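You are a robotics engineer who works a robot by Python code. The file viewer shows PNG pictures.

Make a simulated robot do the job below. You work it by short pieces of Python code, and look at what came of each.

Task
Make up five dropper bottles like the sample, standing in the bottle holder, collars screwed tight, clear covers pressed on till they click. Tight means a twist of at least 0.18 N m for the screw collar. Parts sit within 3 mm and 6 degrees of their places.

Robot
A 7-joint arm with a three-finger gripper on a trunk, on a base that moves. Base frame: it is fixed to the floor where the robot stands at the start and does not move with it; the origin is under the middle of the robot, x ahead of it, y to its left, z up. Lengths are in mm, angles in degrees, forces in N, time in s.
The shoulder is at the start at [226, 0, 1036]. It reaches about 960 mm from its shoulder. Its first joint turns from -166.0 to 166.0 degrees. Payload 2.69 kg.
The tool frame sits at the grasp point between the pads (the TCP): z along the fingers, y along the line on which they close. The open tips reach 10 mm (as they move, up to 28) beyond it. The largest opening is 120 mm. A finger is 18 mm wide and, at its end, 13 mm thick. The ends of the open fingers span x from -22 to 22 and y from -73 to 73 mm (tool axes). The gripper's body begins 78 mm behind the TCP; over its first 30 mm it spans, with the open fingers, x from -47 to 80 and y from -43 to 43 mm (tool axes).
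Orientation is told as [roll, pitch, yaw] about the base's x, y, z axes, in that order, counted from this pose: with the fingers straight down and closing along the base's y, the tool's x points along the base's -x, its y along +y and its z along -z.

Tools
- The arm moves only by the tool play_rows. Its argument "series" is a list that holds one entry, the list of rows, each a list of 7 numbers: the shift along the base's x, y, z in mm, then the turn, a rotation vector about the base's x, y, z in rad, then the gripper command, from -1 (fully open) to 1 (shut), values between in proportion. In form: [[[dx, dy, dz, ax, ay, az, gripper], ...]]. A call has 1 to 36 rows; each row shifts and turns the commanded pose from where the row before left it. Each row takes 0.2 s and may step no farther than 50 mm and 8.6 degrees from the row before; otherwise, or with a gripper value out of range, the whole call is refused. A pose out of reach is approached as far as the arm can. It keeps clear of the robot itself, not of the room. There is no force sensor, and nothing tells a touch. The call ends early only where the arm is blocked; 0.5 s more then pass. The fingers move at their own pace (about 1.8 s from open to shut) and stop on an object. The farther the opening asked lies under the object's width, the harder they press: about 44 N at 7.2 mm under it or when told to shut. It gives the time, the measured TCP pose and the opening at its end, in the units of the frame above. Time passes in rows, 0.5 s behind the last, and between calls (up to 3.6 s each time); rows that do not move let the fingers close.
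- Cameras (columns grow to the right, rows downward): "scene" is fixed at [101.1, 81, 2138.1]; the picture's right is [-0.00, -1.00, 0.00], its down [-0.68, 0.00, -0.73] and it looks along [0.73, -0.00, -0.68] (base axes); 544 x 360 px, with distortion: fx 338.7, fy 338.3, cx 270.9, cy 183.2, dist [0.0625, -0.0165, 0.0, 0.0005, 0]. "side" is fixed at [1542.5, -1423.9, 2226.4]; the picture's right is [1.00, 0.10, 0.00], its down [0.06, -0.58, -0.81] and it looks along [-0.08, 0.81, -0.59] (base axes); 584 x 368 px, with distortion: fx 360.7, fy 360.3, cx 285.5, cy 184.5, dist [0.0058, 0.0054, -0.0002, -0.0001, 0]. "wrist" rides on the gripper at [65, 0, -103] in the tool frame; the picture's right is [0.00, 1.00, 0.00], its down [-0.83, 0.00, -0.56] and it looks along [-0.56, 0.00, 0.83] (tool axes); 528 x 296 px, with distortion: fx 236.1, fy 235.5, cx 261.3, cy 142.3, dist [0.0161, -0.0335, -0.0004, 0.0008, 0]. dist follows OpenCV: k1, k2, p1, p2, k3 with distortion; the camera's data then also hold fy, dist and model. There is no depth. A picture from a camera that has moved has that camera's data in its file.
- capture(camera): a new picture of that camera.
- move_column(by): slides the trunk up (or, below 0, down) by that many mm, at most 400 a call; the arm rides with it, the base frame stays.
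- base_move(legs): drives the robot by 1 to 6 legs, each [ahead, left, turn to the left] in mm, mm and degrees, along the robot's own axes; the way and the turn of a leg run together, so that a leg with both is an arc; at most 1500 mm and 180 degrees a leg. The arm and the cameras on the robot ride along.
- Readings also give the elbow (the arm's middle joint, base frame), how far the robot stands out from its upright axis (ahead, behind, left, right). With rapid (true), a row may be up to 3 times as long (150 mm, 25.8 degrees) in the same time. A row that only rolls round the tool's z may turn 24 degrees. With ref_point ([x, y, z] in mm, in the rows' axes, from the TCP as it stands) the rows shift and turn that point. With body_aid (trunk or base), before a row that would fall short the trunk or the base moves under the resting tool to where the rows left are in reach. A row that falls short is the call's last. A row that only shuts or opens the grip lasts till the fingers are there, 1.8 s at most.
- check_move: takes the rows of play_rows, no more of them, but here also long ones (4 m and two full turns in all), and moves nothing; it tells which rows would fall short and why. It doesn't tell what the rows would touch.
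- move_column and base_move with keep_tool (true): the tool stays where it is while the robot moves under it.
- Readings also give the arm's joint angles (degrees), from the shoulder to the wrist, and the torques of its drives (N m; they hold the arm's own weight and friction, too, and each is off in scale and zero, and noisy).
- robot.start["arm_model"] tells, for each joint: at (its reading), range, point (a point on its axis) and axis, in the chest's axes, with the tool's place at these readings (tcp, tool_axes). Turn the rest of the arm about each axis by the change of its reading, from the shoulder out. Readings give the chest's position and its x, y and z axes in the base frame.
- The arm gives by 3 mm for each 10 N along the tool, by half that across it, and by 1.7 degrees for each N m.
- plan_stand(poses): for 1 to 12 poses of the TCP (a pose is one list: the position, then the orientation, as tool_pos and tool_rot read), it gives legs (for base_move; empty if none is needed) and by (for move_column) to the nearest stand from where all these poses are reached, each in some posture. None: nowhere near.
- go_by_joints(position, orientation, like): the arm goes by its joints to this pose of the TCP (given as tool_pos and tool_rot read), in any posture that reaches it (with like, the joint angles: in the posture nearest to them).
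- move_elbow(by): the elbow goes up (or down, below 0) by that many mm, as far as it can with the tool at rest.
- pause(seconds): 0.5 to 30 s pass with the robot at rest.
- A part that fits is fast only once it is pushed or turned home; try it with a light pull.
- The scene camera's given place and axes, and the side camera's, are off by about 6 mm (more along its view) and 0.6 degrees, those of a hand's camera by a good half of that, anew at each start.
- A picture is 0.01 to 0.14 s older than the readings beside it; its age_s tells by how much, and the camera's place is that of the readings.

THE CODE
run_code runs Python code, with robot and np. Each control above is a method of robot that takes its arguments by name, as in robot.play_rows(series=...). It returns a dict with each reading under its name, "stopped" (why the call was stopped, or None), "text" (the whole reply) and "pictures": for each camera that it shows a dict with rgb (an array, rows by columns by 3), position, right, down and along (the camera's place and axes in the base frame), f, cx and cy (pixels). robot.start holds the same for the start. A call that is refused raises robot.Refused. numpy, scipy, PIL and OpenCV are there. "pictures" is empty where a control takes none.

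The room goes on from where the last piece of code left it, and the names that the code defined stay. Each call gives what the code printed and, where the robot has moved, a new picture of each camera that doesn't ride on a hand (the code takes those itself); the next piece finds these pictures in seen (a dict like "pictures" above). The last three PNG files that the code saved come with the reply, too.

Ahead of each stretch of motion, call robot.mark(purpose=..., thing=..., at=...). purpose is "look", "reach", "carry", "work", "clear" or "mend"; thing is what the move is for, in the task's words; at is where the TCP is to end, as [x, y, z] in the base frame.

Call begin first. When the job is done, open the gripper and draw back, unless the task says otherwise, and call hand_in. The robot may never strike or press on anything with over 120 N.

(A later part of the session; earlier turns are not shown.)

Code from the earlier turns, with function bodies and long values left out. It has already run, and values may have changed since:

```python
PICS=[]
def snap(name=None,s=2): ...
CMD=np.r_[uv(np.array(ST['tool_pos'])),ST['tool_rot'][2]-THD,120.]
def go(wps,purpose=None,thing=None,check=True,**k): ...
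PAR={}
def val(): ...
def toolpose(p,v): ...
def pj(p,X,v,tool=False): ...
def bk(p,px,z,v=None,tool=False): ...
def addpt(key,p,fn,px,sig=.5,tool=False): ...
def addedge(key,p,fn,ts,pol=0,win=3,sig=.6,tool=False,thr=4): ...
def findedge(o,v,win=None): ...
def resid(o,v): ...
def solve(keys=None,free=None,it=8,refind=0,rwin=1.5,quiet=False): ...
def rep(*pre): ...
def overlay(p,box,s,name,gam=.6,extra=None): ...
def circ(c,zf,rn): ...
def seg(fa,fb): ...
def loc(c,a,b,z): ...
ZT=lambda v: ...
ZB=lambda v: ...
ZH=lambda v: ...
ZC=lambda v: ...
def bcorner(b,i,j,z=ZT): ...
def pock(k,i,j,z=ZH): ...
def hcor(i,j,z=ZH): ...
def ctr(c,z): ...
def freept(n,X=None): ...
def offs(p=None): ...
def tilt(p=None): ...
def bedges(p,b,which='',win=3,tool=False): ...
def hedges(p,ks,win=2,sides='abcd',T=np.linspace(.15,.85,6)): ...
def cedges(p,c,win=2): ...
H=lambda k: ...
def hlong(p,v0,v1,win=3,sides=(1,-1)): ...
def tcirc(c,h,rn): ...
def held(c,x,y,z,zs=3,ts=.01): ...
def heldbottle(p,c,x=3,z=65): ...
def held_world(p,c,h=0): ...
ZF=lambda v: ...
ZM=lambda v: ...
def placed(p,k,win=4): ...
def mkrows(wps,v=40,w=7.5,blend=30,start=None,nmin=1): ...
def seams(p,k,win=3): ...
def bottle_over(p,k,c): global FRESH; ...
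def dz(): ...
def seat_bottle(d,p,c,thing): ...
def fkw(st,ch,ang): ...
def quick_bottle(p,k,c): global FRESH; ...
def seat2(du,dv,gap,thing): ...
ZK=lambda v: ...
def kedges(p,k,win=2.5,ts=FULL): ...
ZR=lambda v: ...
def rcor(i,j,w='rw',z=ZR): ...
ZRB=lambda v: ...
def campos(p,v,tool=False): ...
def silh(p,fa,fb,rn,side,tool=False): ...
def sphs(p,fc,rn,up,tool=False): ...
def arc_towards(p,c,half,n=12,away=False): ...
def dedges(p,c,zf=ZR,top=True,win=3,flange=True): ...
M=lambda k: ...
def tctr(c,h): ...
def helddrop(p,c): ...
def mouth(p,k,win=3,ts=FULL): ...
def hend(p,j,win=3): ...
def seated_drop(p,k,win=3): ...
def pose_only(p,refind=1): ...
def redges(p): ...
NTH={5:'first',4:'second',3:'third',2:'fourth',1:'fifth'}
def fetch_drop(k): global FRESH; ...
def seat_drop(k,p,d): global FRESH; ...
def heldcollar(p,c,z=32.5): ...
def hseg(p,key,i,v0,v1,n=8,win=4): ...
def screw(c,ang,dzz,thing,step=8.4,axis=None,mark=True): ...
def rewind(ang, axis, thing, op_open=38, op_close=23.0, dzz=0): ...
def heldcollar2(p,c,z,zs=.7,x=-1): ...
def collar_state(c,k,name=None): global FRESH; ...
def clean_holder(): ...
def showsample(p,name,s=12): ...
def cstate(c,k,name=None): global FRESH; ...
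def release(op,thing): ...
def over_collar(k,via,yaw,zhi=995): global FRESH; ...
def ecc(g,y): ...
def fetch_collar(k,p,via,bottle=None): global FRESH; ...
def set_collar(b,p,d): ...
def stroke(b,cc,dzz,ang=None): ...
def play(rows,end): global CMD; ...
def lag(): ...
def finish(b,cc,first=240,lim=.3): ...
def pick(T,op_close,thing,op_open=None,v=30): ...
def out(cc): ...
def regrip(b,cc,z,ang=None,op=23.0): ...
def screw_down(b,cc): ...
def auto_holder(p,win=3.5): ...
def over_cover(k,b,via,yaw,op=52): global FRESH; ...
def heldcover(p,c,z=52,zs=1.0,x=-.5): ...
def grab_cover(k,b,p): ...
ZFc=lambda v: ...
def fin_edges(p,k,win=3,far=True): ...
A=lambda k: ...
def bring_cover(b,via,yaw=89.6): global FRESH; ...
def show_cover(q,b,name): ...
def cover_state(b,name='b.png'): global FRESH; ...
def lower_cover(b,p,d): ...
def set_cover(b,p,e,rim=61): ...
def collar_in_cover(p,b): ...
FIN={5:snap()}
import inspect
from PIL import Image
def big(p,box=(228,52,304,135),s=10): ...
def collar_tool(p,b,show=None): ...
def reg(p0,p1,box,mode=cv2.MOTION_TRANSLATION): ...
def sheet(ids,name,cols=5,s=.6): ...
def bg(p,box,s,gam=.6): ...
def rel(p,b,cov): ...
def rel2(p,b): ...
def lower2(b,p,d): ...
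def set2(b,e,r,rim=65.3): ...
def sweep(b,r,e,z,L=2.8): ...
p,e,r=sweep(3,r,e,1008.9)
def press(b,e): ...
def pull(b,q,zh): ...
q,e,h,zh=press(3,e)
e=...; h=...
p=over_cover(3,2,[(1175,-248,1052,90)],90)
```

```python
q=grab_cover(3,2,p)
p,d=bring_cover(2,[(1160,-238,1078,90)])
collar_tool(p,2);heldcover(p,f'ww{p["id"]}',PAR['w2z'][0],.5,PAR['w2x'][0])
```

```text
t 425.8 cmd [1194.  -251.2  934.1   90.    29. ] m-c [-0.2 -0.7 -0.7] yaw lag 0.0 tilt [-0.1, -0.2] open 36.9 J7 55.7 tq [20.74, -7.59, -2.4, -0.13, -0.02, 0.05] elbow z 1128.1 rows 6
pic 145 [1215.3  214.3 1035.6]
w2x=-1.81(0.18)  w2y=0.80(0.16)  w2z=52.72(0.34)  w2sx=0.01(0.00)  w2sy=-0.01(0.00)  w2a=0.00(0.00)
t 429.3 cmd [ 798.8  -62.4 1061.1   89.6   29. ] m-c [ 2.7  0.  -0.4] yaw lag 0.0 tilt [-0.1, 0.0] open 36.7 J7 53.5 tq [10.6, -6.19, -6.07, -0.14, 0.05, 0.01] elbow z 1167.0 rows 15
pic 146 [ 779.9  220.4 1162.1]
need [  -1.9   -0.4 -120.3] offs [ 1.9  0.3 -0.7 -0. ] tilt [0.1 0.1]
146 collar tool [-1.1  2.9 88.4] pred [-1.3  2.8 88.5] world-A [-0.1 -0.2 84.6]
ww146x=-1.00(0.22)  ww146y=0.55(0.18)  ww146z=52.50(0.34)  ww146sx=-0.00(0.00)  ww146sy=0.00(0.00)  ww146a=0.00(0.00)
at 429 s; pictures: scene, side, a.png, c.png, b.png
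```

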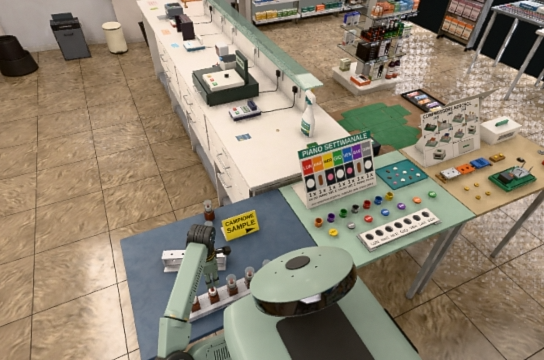

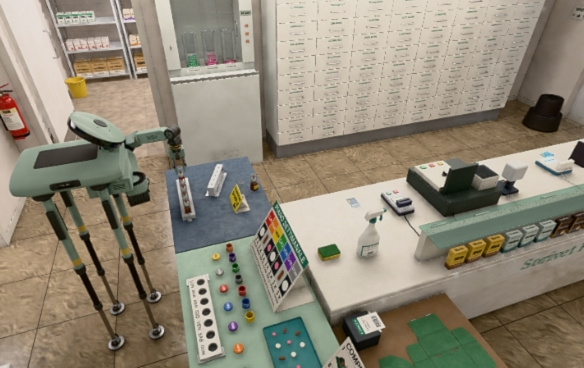

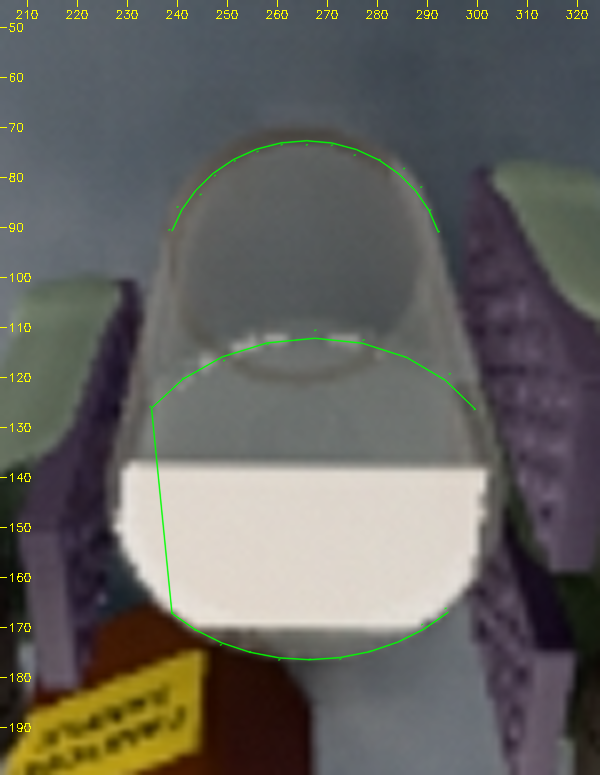

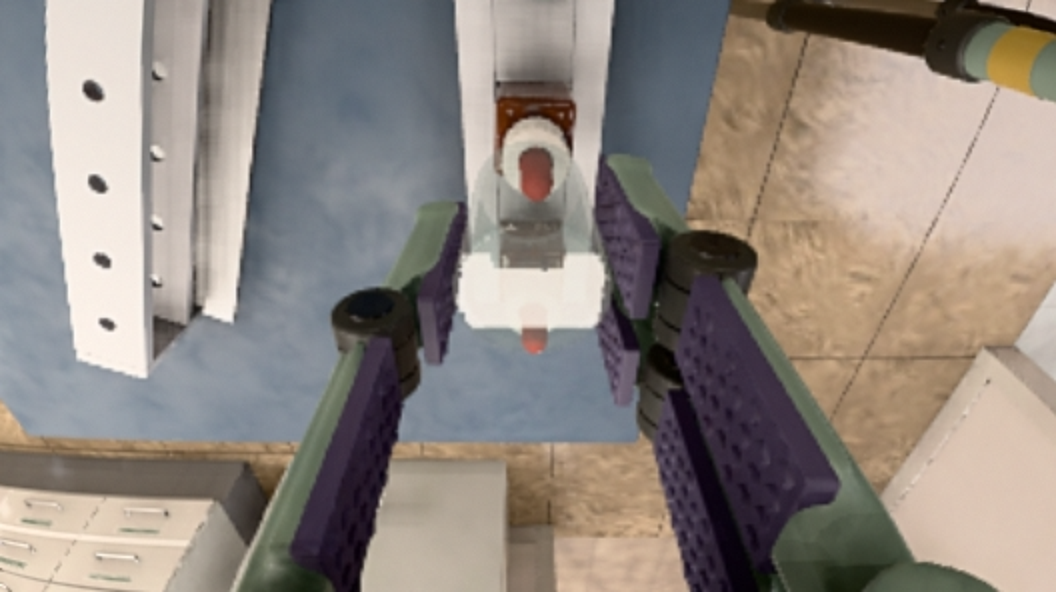

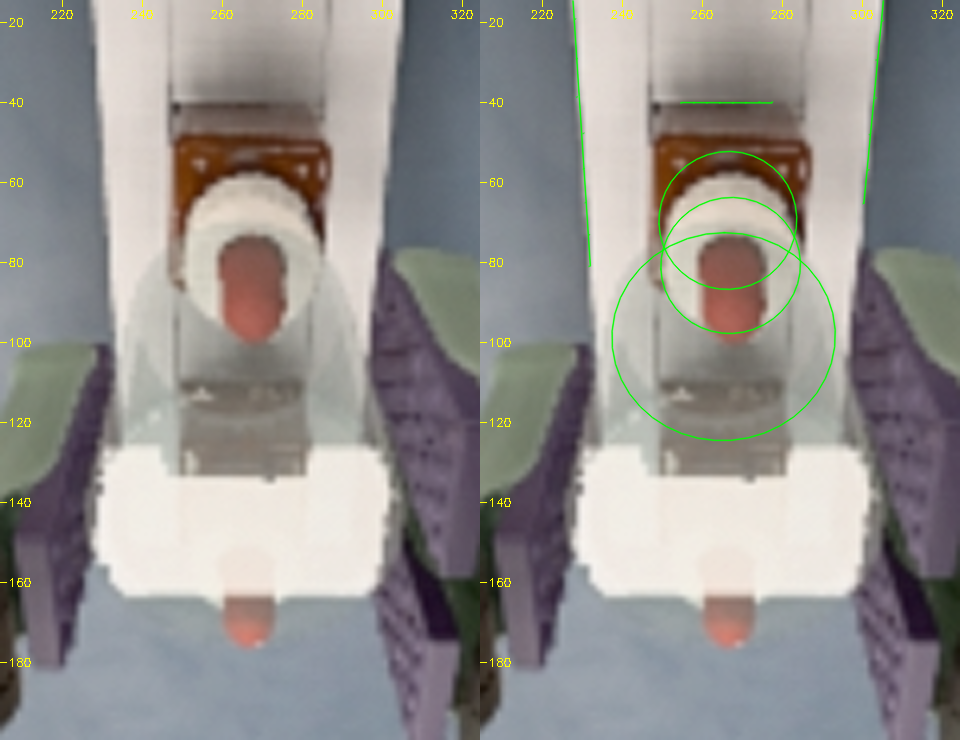

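```python
def prof(p,c0=258,c1=272,r0=62,r1=80):
    return np.round(p['rgb'][r0:r1,c0:c1].astype(float).mean(1),0)
for i in (112,121,136,145):
    P=prof(PICS[i]);print(i,'R-B',(P[:,0]-P[:,2]).astype(int),'\n    G',P[:,1].astype(int))
for n,box in dict(rim=(242,64,288,84),left=(232,84,246,106),right=(284,84,296,106),glint=(240,104,290,124),far=(245,171,290,180)).items():
    try: print(n,reg(PICS[136],PICS[145],box)[:2])
    except Exception as ex: print(n,'fail')
Image.fromarray(np.hstack([big(PICS[136],(225,58,308,185),8),big(PICS[145],(225,58,308,185),8)])).save('a.png')
```

```text
112 R-B [-22 -23 -22 -22 -23 -22 -23 -23 -21 -17 -11  -6  -4  -4  -4  -4  -5  -5] 
    G [ 85  85  86  86  84  84  83  82  82  85 102 111 110 104  99  98  97  97]
121 R-B [-15 -15 -15 -15 -12  -9  -5  -3  -2  -2  -2  -3  -3  -2  -3  -3  -3  -3] 
    G [ 87  87  87  86  87  95 104 106 104 102  98  95  95  95  95  95  95  95]
136 R-B [-17 -17 -16 -17 -17 -16 -12  -4   4   8   6   3  -1  -2  -4  -4  -4  -4] 
    G [79 79 78 77 78 77 76 75 73 73 76 81 90 90 90 90 90 89]
145 R-B [-14 -14 -13 -13 -13 -12 -10  -7  -1   6   8   6   2  -1  -2  -2  -2  -2] 
    G [85 85 85 87 89 90 88 87 81 71 70 76 92 96 97 95 95 95]
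rim (0.913, array([2.1, 1.2]))
left (0.877, array([ 0.3, -0.1]))
right (0.958, array([1.6, 3.5]))
glint (0.947, array([1.2, 1.4]))
far (0.909, array([0.5, 0.1]))
at 429 s; pictures: a.png
```

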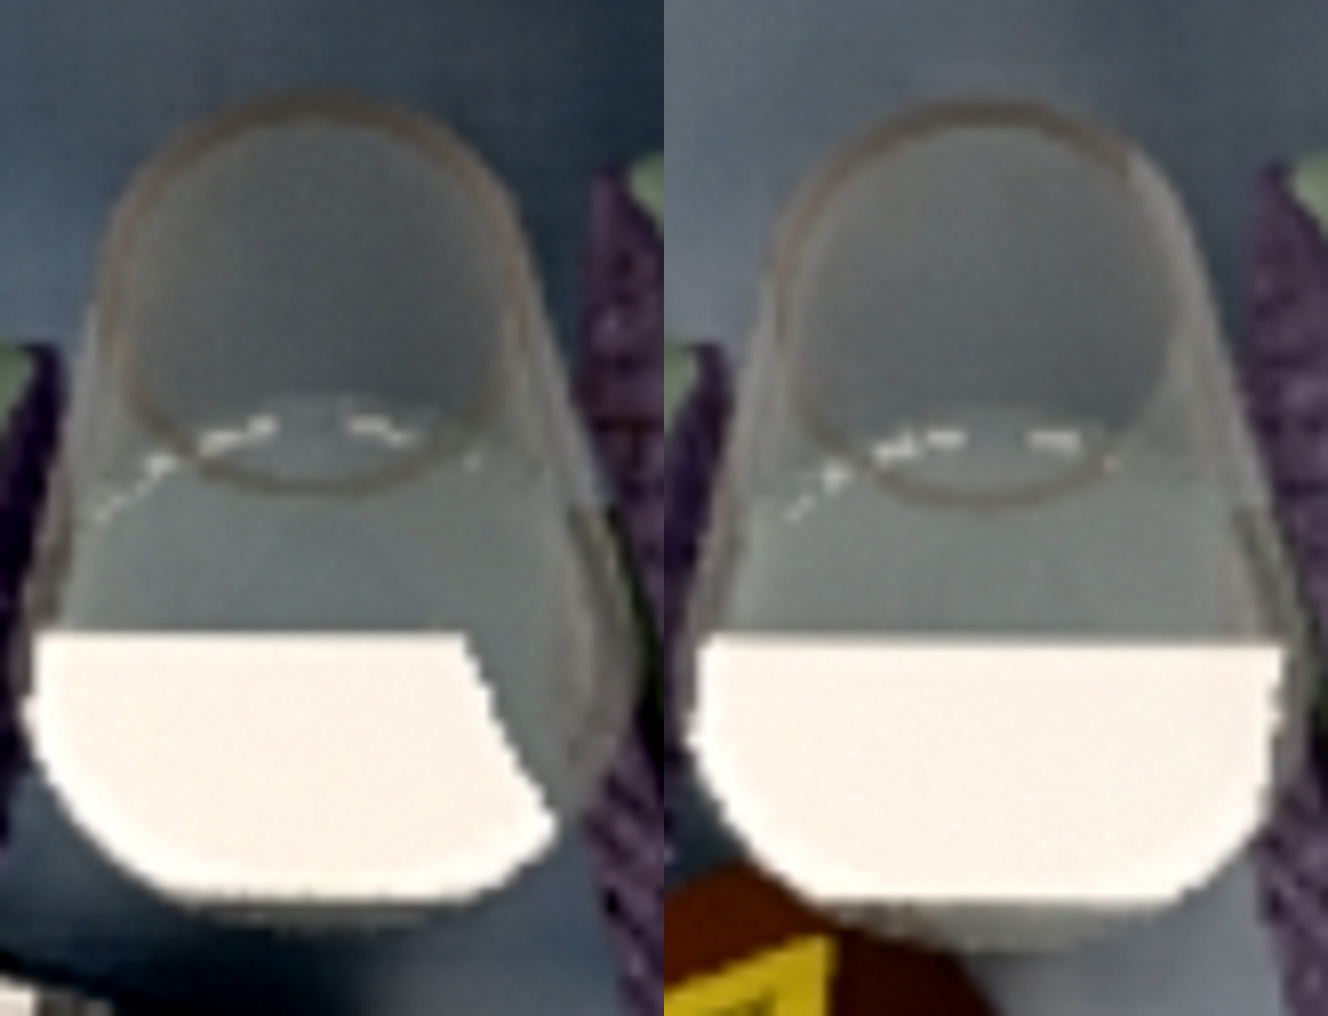

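```python
v=val()
def rimrows(x,z,y=0):
    P=np.array([[x+17.6,y,z],[x-17.6,y,z],[x-18.5,y,z-56.36],[x+17,y,z-56.36]]);return pj(PICS[145],P,v,True)[:,1]
b0=rimrows(.2,53.9)
for x,z in [(-.2,52.7),(-.4,52.7),(-.6,52.7),(-.3,52.2),(-.5,53.2)]: print(x,z,np.round(rimrows(x,z)-b0,2))
print([toolpose(PICS[i],v)[1][2]-v['zt'] for i in (112,121,136,145)])
Image.fromarray(np.hstack([big(PICS[137],(225,58,308,185),8),big(PICS[146],(225,58,308,185),8)])).save('a.png')
```

```text
-0.2 52.7 [1.2 1.3 2.1 2.1]
-0.4 52.7 [1.5 1.5 2.4 2.5]
-0.6 52.7 [1.9 1.8 2.7 2.9]
-0.3 52.2 [1.6 1.8 2.9 2.8]
-0.5 53.2 [1.4 1.3 1.9 2.2]
[np.float64(52.35523164263293), np.float64(54.15649895433114), np.float64(54.24938946246834), np.float64(52.341058764571926)]
at 429 s; pictures: a.png
```

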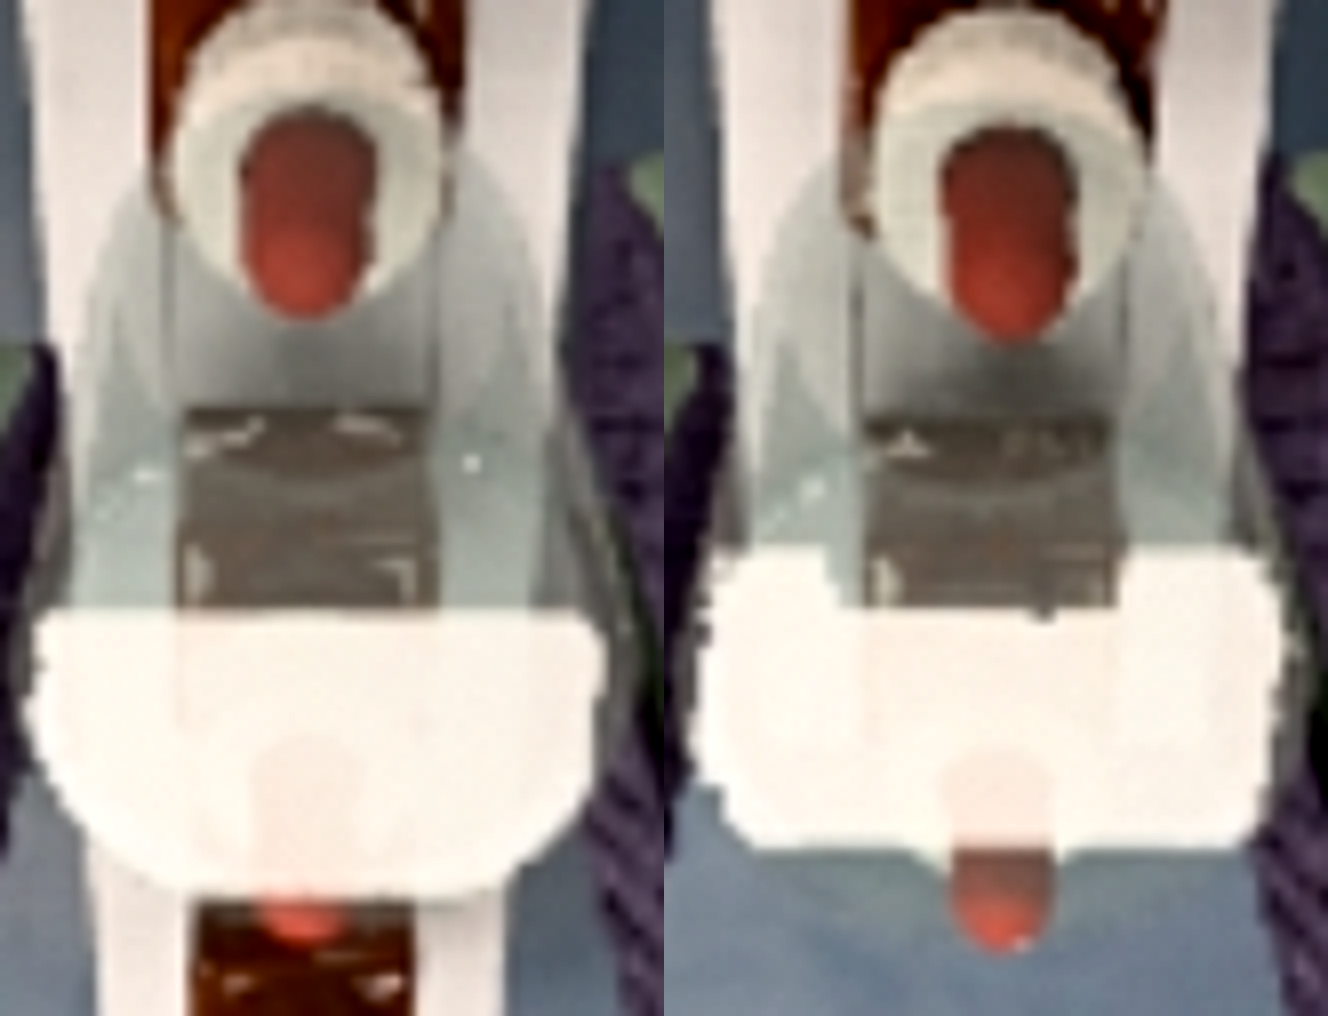

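```python
for k,x in dict(x=-.15,y=.45,z=52.4,sx=0,sy=0).items(): PAR['w2'+k][0]=x;PAR['w2'+k][1]=x
def rel2(p,b):
    X,W=collar_tool(p,b);v=val();R,t=toolpose(p,v)
    e=(R@np.r_[X[:2]-[v[f'w{b}x']-.45,v[f'w{b}y']-.05],0])[:2];print('  bottle from cover axis',np.round(e,2));return e
def lower2(b,p,d):
    X,W=collar_tool(p,b);o=offs(p);du,dv=d[:2]+.7*(W-A(b))[:2]+[0,-.45]+.4*o[:2];z0=A(b)[2]+PAR[f'w{b}z'][0]
    go([(CMD[0]+du,CMD[1]+dv,CMD[2]-8),(CMD[0]+du,CMD[1]+dv,z0+71.3)],'carry',NTH[b]+' clear cover',blend=4,v=12)
    q,e=cover_state(b);return q,e,rel2(q,b)
d=A(2)-held_world(p,'w2');print(d)
p,e,r=lower2(2,p,d)
```

```text
[  -2.3    1.2 -120.7]
146 collar tool [-1.1  2.9 88.4] pred [-1.3  2.8 88.5] world-A [-0.1 -0.2 84.6]
t 430.9 cmd [ 797.2  -61.7 1011.1   89.6   29. ] m-c [ 1.8  0.6 -1.2] yaw lag -0.1 tilt [-0.2, 0.0] open 36.7 J7 54.9 tq [9.58, -6.7, -6.1, -0.17, 0.09, 0.05] elbow z 1160.3 rows 6
pic 147 [ 778.6  220.5 1112.3]
  need [-0.2  0.4] rim above base 70.5 offs [ 1.4  0.5 -0.8 -0.1]
147 collar tool [-1.2  0.7 38.4] pred [-0.6  0.7 38.3] world-A [-0.   0.6 84.6]
  bottle from cover axis [-0.3  0.6]
at 431 s; pictures: scene, side, b.png
```

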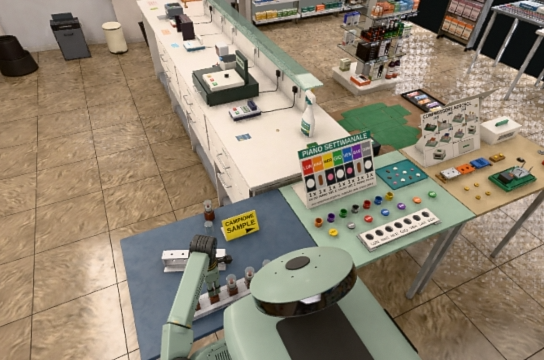

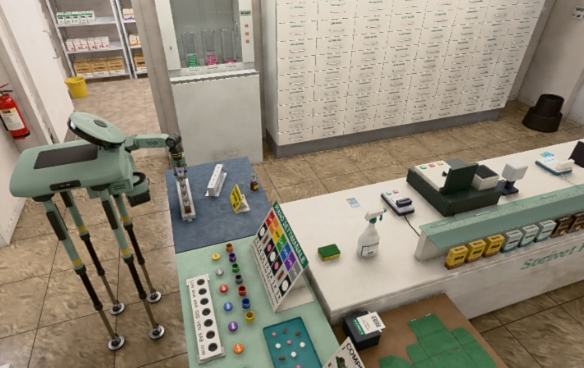

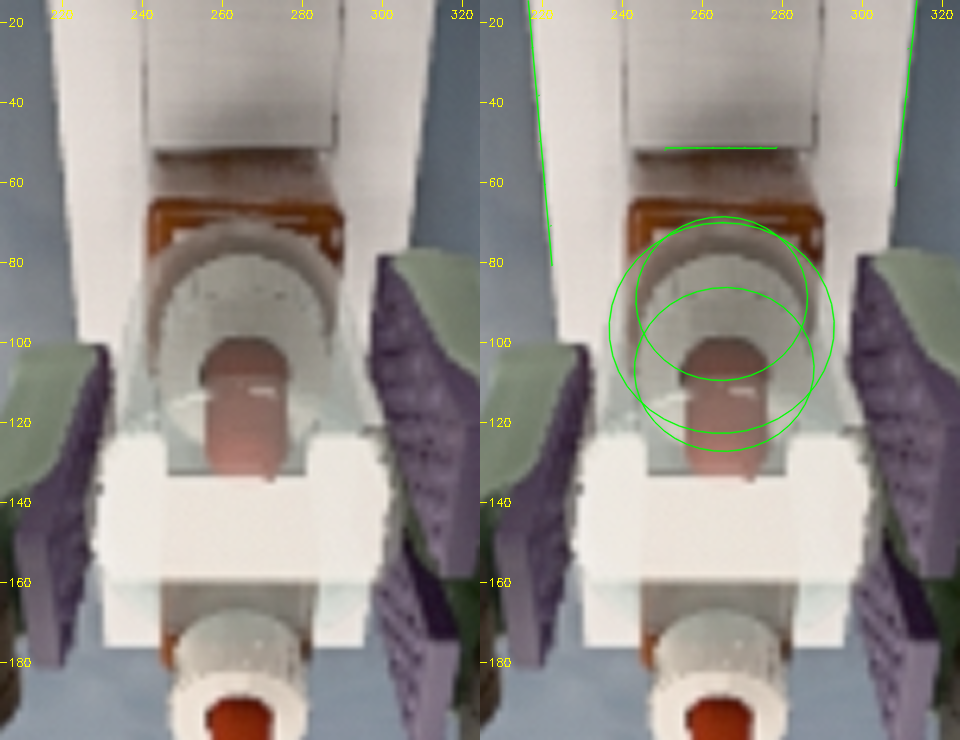

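```python
def set2(b,e,r,rim=66.4):
    go([(CMD[0]+r[0],CMD[1]+r[1],CMD[2]-.3),(CMD[0]+r[0],CMD[1]+r[1],CMD[2]+e[2]+rim)],'carry',NTH[b]+' clear cover',blend=.2,v=1.7)
    q,e=cover_state(b);return q,e,rel2(q,b)
p,e,r=set2(2,e,r)
```

```text
t 432.0 cmd [ 796.9  -61.1 1006.9   89.6   29. ] m-c [-0.3  1.  -1. ] yaw lag 0.0 tilt [-0.3, 0.0] open 36.7 J7 55.1 tq [9.58, -5.84, -5.32, -0.22, 0.08, -0.05] elbow z 1157.7 rows 5
pic 148 [ 776.   221.7 1110.3]
  need [ 1.3 -0.5] rim above base 67.3 offs [ 0.2  0.9  0.2 -0.1]
148 collar tool [ 0.1 -0.6 35.2] pred [ 0.4 -0.9 35.1] world-A [-0.3  0.3 84.5]
  bottle from cover axis [ 1.  -0.7]
at 432 s; pictures: scene, side, b.png
```

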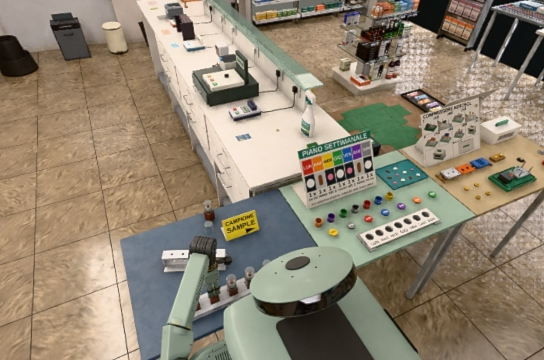

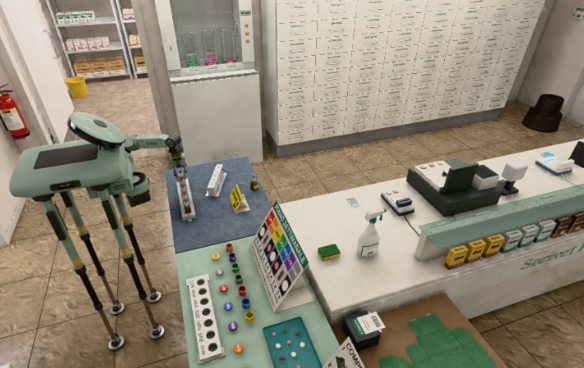

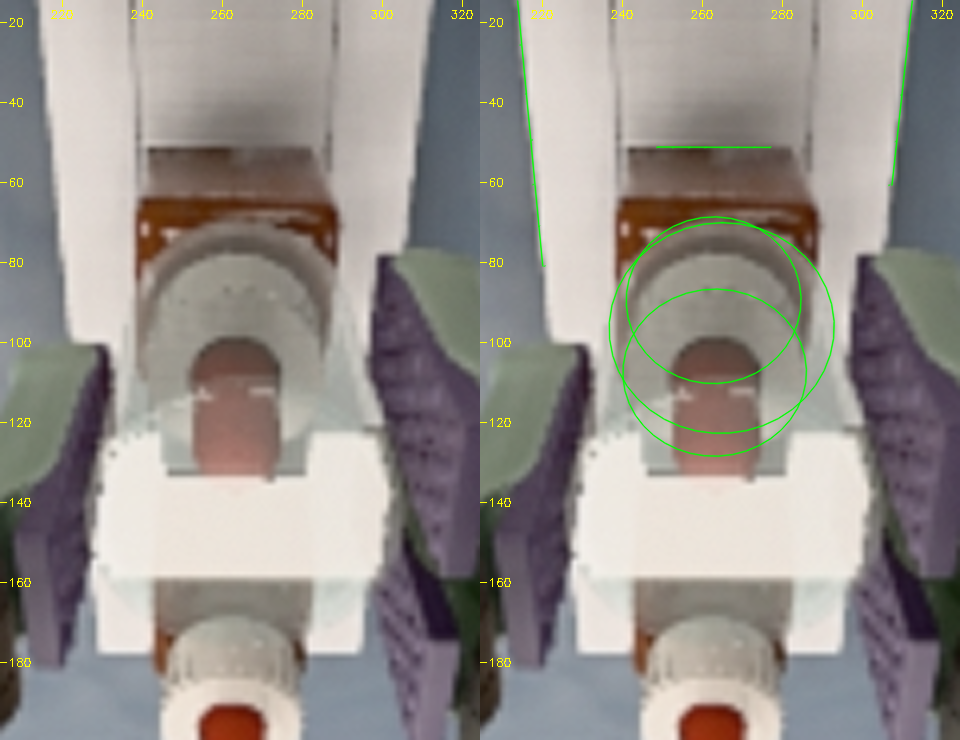

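```python
p,e,r=sweep(2,r,e,CMD[2]-.1,L=3.0)
```

```text
t 432.8 cmd [ 799.3  -62.8 1006.8   89.6   29. ] m-c [-0.2  0.8 -0.4] yaw lag -0.2 tilt [-0.1, 0.1] open 36.7 J7 54.7 tq [10.14, -6.01, -5.89, -0.11, -0.02, 0.04] elbow z 1160.1 rows 4
pic 149 [ 778.4  220.1 1109.7]
  need [0.  1.8] rim above base 67.1 offs [-1.   0.3  0.1 -0.2]
149 collar tool [-1.   0.5 35. ] pred [-1.9  0.4 35. ] world-A [-0.1 -0.9 84.5]
  bottle from cover axis [-0.1  0.4]
at 433 s; pictures: scene, side, b.png
```

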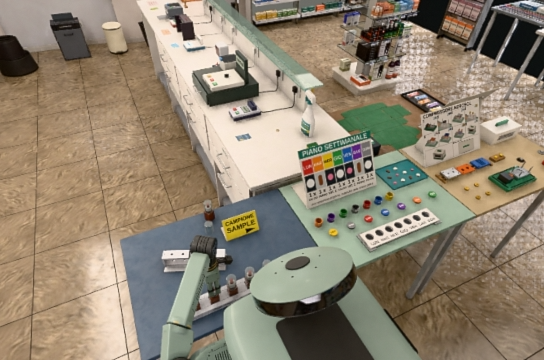

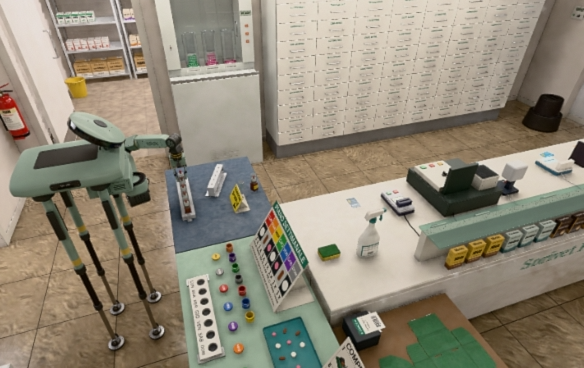

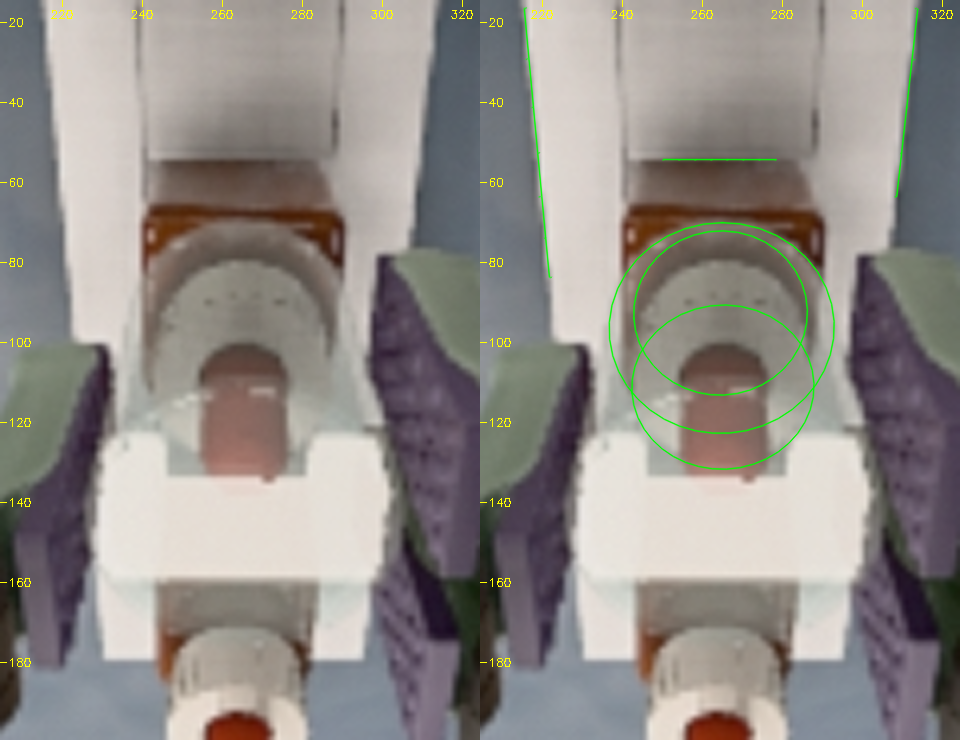

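```python
def press(b,e):
    zh=A(b)[2]+PAR[f'w{b}z'][0]+57.3;du,dv=.85*e[:2]
    go([(CMD[0],CMD[1],CMD[2]-2),(CMD[0]+.5*du,CMD[1]+.5*dv,CMD[2]-5)],'work',NTH[b]+' clear cover',blend=1,v=4)
    assert dz()<2,'caught'
    go([(CMD[0]+.5*du,CMD[1]+.5*dv,zh+2),(CMD[0]+.5*du,CMD[1]+.5*dv,zh-7)],'work',NTH[b]+' clear cover',blend=1.2,v=4.5)
    q,e=cover_state(b);h=collar_in_cover(q,b);return q,e,h,zh
q,e,h,zh=press(2,e)
if h>11.0: p,e,h=pull(2,q,zh)
```

```text
t 433.8 cmd [ 799.4  -62.1 1001.8   89.6   29. ] m-c [ 0.8  1.6 -1.4] yaw lag 0.0 tilt [-0.1, 0.1] open 36.7 J7 54.8 tq [9.38, -5.88, -5.59, -0.02, -0.09, 0.07] elbow z 1154.2 rows 3
t 434.9 cmd [799.4 -61.3 990.1  89.6  29. ] m-c [-1.2  0.2  6.9] yaw lag 0.0 tilt [-0.2, 0.0] open 36.7 J7 54.6 tq [8.04, -0.56, -1.62, 0.28, -0.67, -0.05] elbow z 1152.4 rows 5
pic 150 [ 778.3  220.2 1098.4]
  need [-0.4 -0.3] rim above base 57.3 offs [-0.6  0.7  7.   0. ]
  collar bottom above rim 11.28 ecc -0.11 -0.34
t 435.9 cmd [ 799.4  -61.3 1003.6   89.6   29. ] m-c [ 2.1 -0.6 -1.2] yaw lag -0.1 tilt [0.4, 0.0] open 36.7 J7 54.7 tq [10.32, -6.94, -6.63, 0.39, -0.73, 0.02] elbow z 1154.3 rows 3
pic 151 [ 779.   221.4 1105.9]
  need [-1.1  0.7] rim above base 63.4 offs [ 0.7 -0.1 -0.4 -0.2]
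  collar bottom above rim 11.36 ecc -0.05 -0.24
[('bulbtop', array([-0., -0.])), ('collar', array([-0., -0.])), ('shL', array([ 0.1, -0.1])), ('shR', array([0., 0.])), ('pocket', array([-0.4, -1.8]))]
at 436 s; pictures: scene, side, b.png, a.png
```

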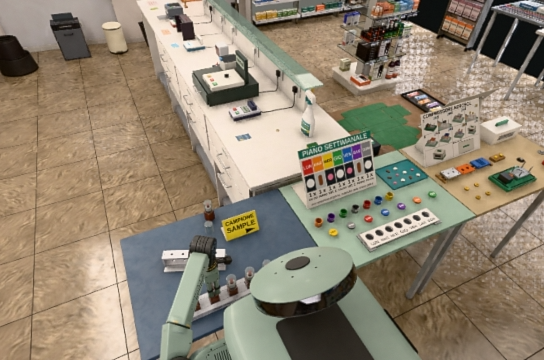

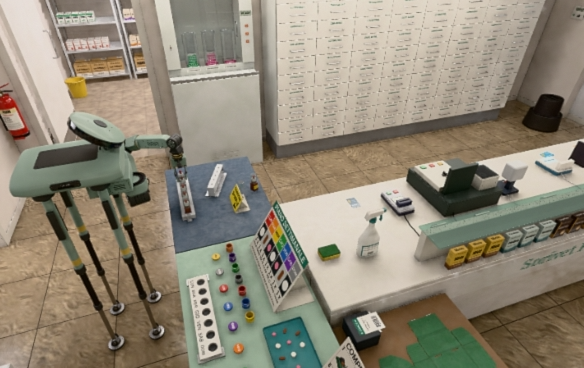

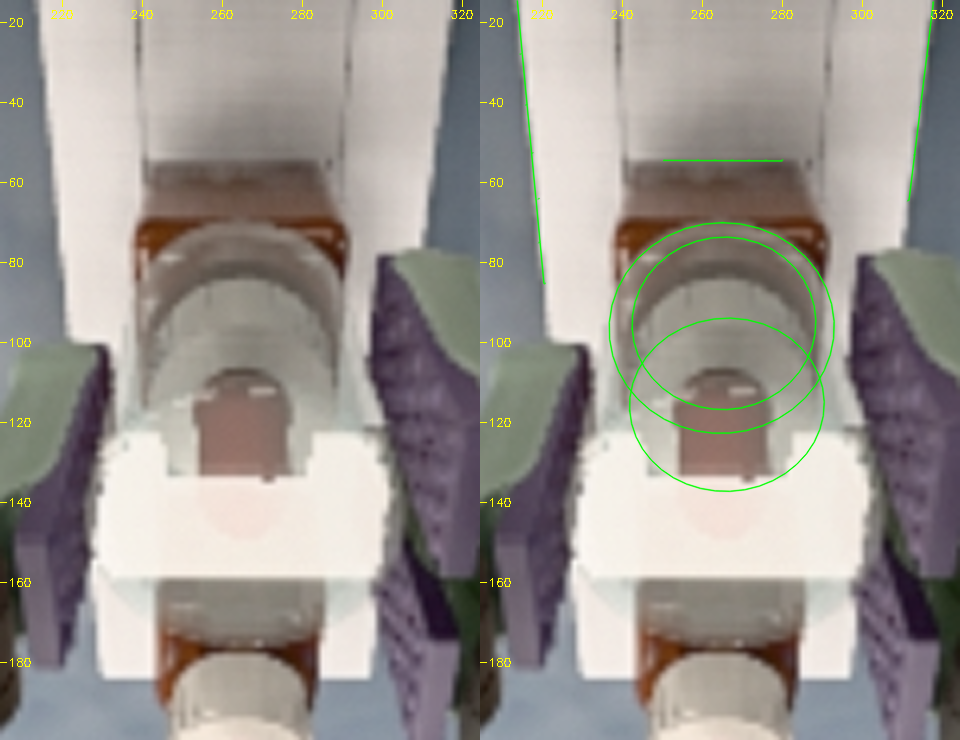

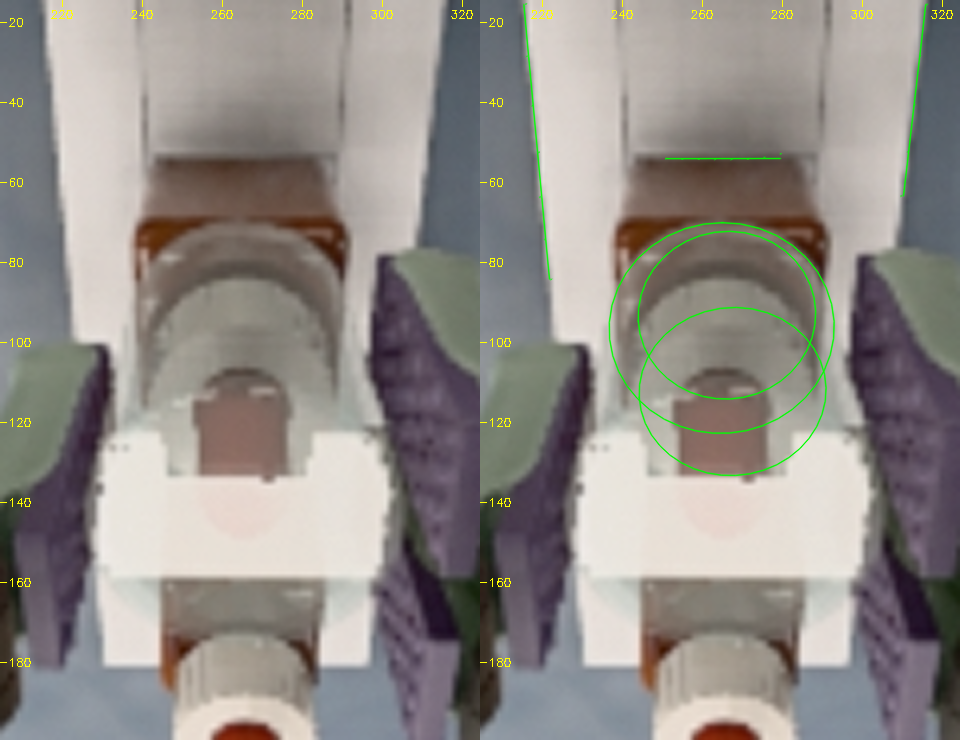

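```python
go([(CMD[0]-1.4,CMD[1]+.3,997)],'work',NTH[2]+' clear cover',v=6)
release(50,NTH[2]+' clear cover')
FIN['c2']=snap('a.png')
p=over_cover(2,1,[(1118,-144,1052,105)],105,op=50)
```

```text
t 436.6 cmd [798.  -61.  997.   89.6  29. ] m-c [ 0.6 -0.1 -0.8] yaw lag -0.1 tilt [-0.3, 0.1] open 36.7 J7 54.6 tq [9.37, -5.02, -4.66, 0.03, 0.13, 0.04] elbow z 1148.4 rows 3
t 437.4 cmd [798.  -61.  997.   89.6  50. ] m-c [ 1.   0.4 -1.2] yaw lag -0.1 tilt [-0.2, 0.0] open 50.4 J7 54.6 tq [10.27, -6.31, -5.63, -0.14, 0.04, 0.01] elbow z 1148.4 rows 1
pic 152 [ 777.2  221.2 1097.4]
t 440.4 cmd [1138.  -151.1  982.   105.    50. ] m-c [ 0.8  0.4 -1.5] yaw lag -0.1 tilt [-0.1, 0.0] open 50.4 J7 44.3 tq [18.5, -8.61, -3.37, -0.06, -0.06, -0.01] elbow z 1154.1 rows 13
pic 153 [1138.7  290.8 1082.9]
k2u=1138.03(0.17)  k2v=-151.07(0.16)
offs [ 0.7 -0.2 -1.1 -0.1]
at 440 s; pictures: scene, side, a.png, c.png, b.png
```

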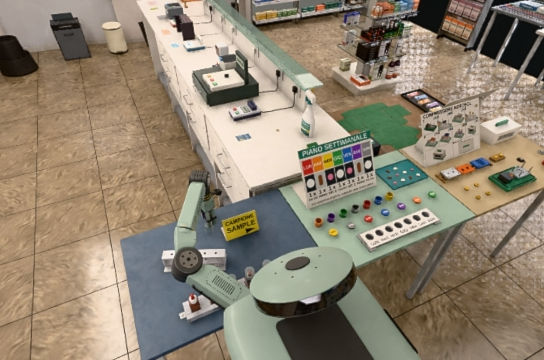

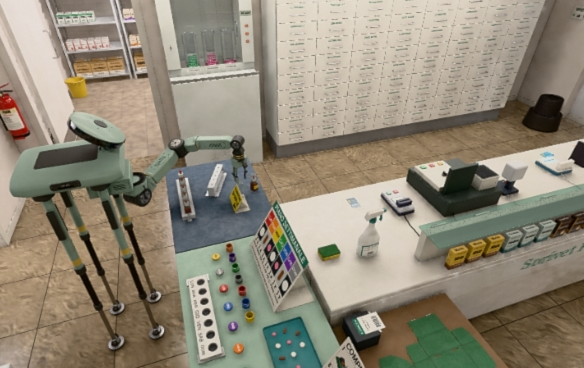

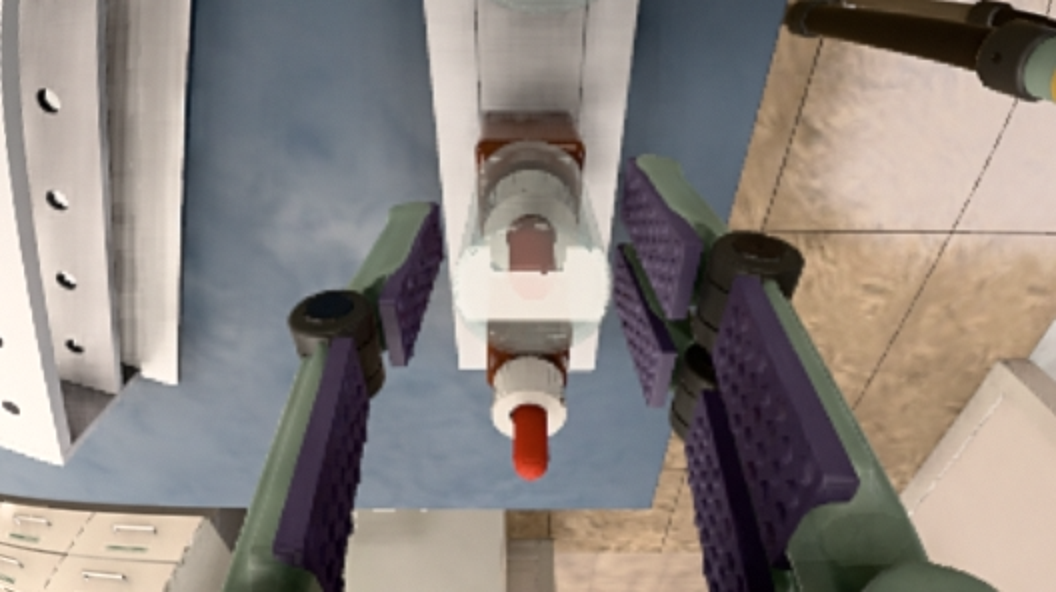

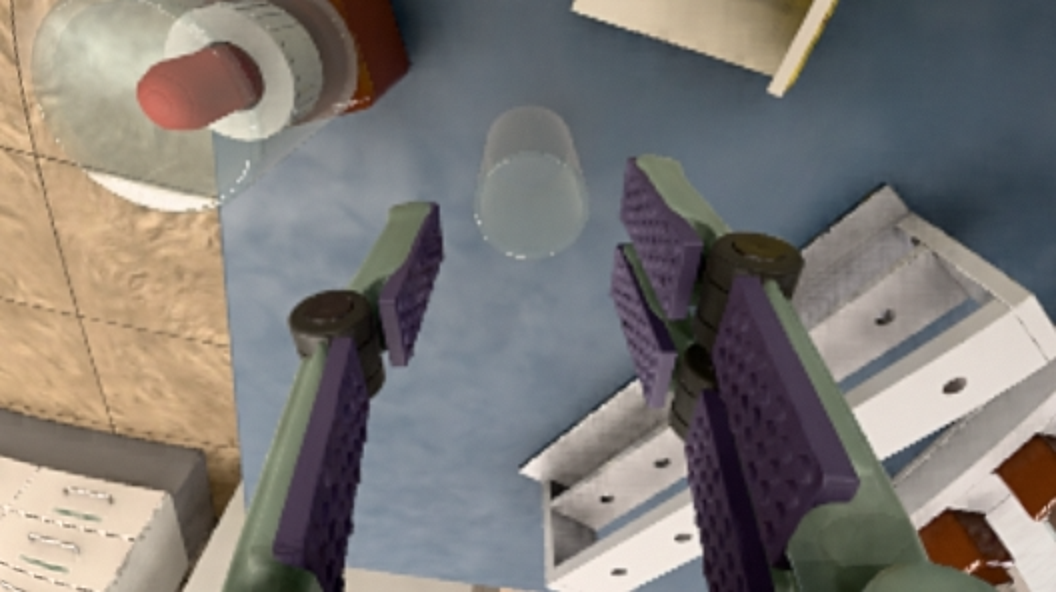

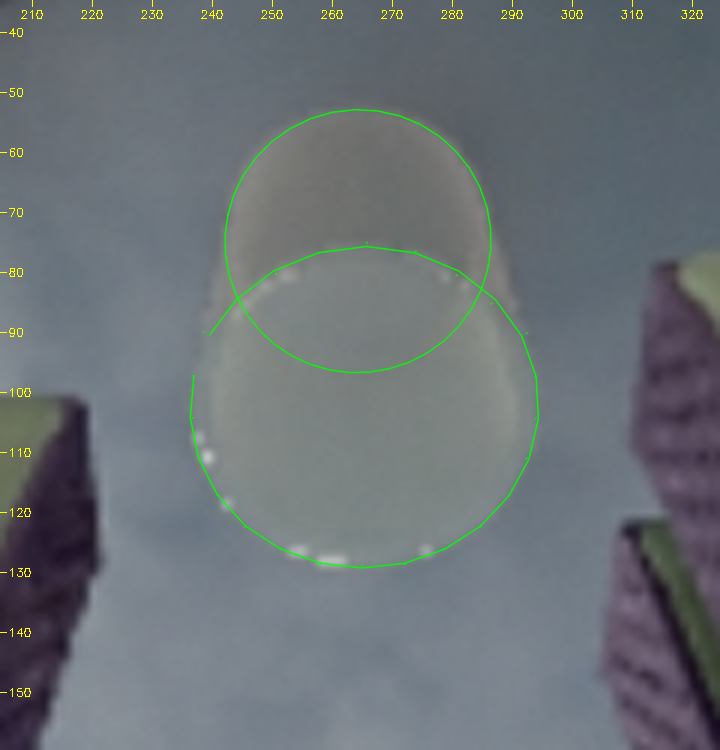

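```python
v=val(); R,t=toolpose(p,v)
for n,px,z in [('sign top corner',(386,47),971),('sign top corner2',(390,48),971),('sign top corner @965',(388,47),965),('foot corner',(286,6),883),('foot/board',(388,38),883)]:
    X=bk(p,np.array(px,float),z,v) if 'v' in inspect.signature(bk).parameters else bk(p,px,z)
    print(n,np.round(X,1),np.round(R.T@(X-t),1))
print('sample',np.round(R.T@(np.array([1213.3,-177,997])-t),1))
```

```text
sign top corner [1100.5 -204.4  971. ] [41.4 50.5  9.9]
sign top corner2 [1098.7 -204.4  971. ] [41.1 52.3  9.9]
sign top corner @965 [1096.4 -204.2  965. ] [40.2 54.4 15.9]
foot corner [1136.8 -204.1  883. ] [50.6 15.4 97.9]
foot/board [1055.2 -204.4  883. ] [29.8 94.3 97.9]
sample [ 44.  -65.5 -16.1]
at 440 s; pictures: none, as the robot has not moved
```

```python
q=grab_cover(2,1,p)
p,d=bring_cover(1,[(1105,-133,1078,100)])
collar_tool(p,1);heldcover(p,f'ww{p["id"]}',PAR['w1z'][0],.5,PAR['w1x'][0])
```

```text
t 442.9 cmd [1138.1 -151.3  934.8  105.    29. ] m-c [ 3.1  0.2 -1. ] yaw lag -0.2 tilt [-0.1, 0.0] open 36.4 J7 43.1 tq [18.86, -8.39, -3.22, -0.16, 0.03, 0.05] elbow z 1136.2 rows 6
pic 154 [1139.9  291.5 1035.8]
w1x=-0.09(0.16)  w1y=0.13(0.15)  w1z=52.78(0.34)  w1sx=-0.01(0.00)  w1sy=0.00(0.00)  w1a=0.00(0.00)
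t 446.2 cmd [ 798.7   14.  1061.1   89.6   29. ] m-c [3.4 2.1 2.3] yaw lag 0.1 tilt [0.1, 0.0] open 36.4 J7 69.8 tq [10.62, -6.72, -5.58, -0.04, 0.07, -0.01] elbow z 1174.8 rows 14
pic 155 [ 748.8  291.2 1165.9]
need [  -1.9   -1.7 -123.4] offs [ 2.2  1.7  2.4 -0.1] tilt [-0.3  0.1]
155 collar tool [ 1.2  1.8 91.6] pred [ 1.7  1.9 91.6] world-A [ 0.1  0.5 84.6]
ww155x=-0.40(0.17)  ww155y=-0.02(0.15)  ww155z=53.05(0.32)  ww155sx=0.00(0.00)  ww155sy=-0.00(0.00)  ww155a=0.00(0.00)
at 446 s; pictures: scene, side, a.png, c.png, b.png
```

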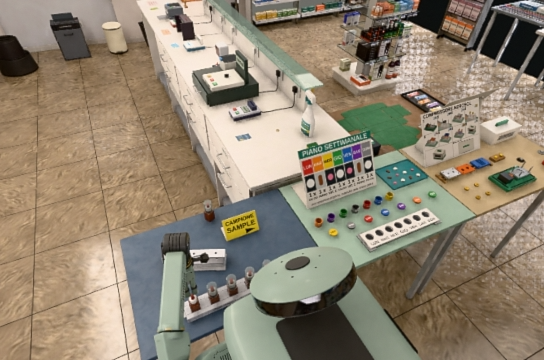

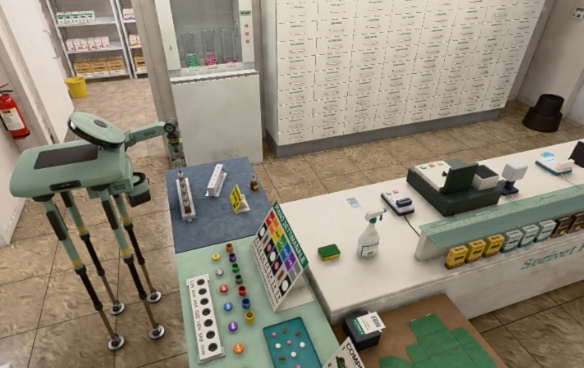

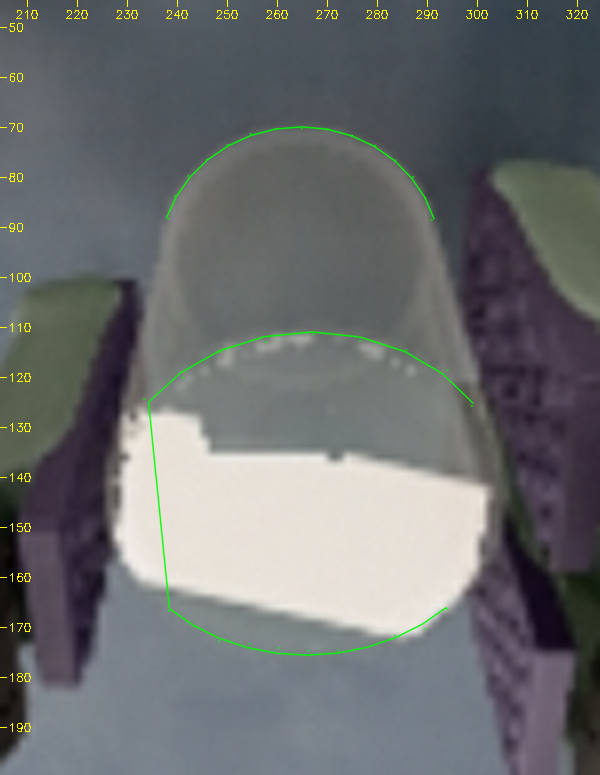

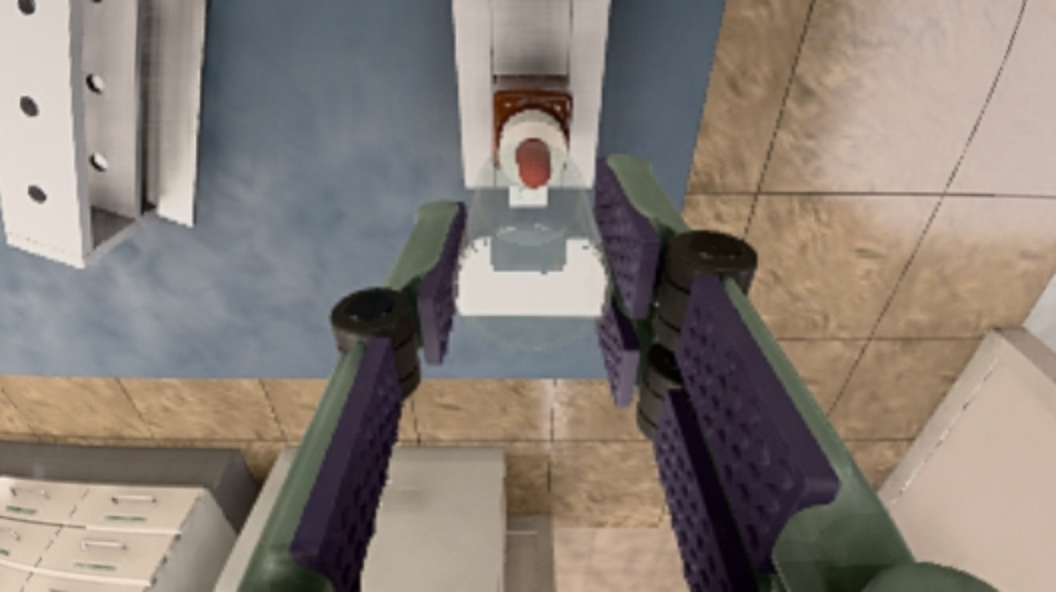

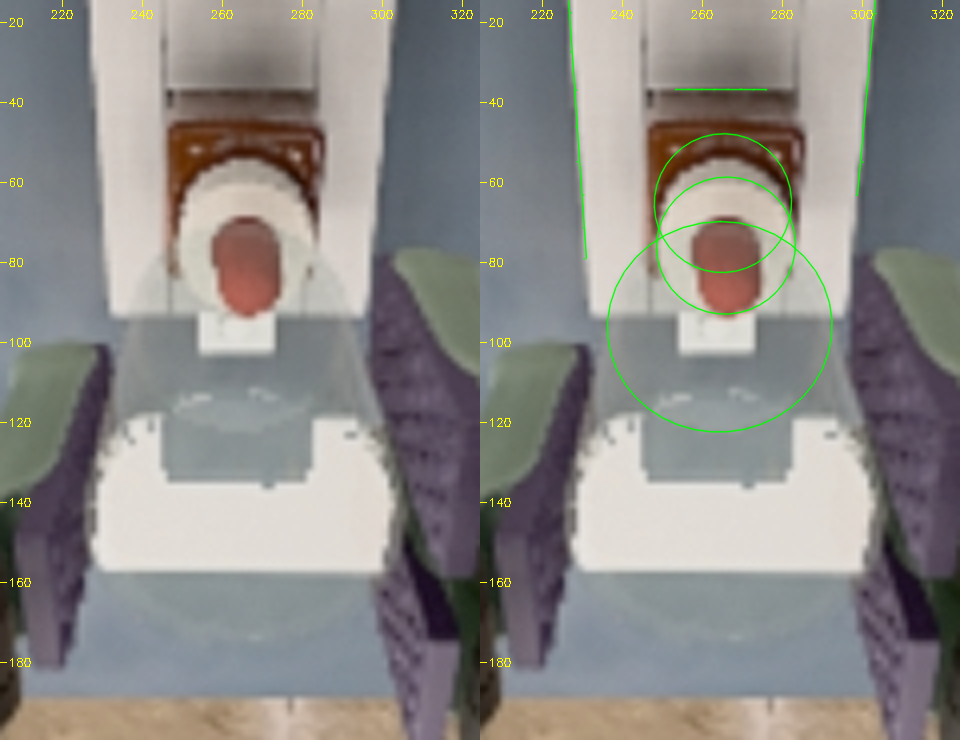

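```python
PAR['w1x'][0]=-.2;PAR['w1y'][0]=.06
d=A(1)-held_world(p,'w1')
p,e,r=lower2(1,p,d)
```

```text
155 collar tool [ 1.2  1.8 91.6] pred [ 1.7  1.9 91.6] world-A [ 0.1  0.5 84.6]
t 447.6 cmd [ 797.6   12.7 1011.4   89.6   29. ] m-c [1.8 1.3 0.9] yaw lag 0.1 tilt [0.1, 0.1] open 36.4 J7 68.2 tq [11.29, -6.89, -4.71, -0.15, -0.04, 0.06] elbow z 1146.4 rows 6
pic 156 [ 746.7  288.6 1112.4]
  need [-0.1  0.1] rim above base 71.4 offs [1.4 1.1 0.1 0.1]
156 collar tool [-1.1  0.2 39.6] pred [-0.3  0.2 39.5] world-A [ 0.1  0.8 84.6]
  bottle from cover axis [-0.2  0.4]
at 448 s; pictures: scene, side, b.png
```

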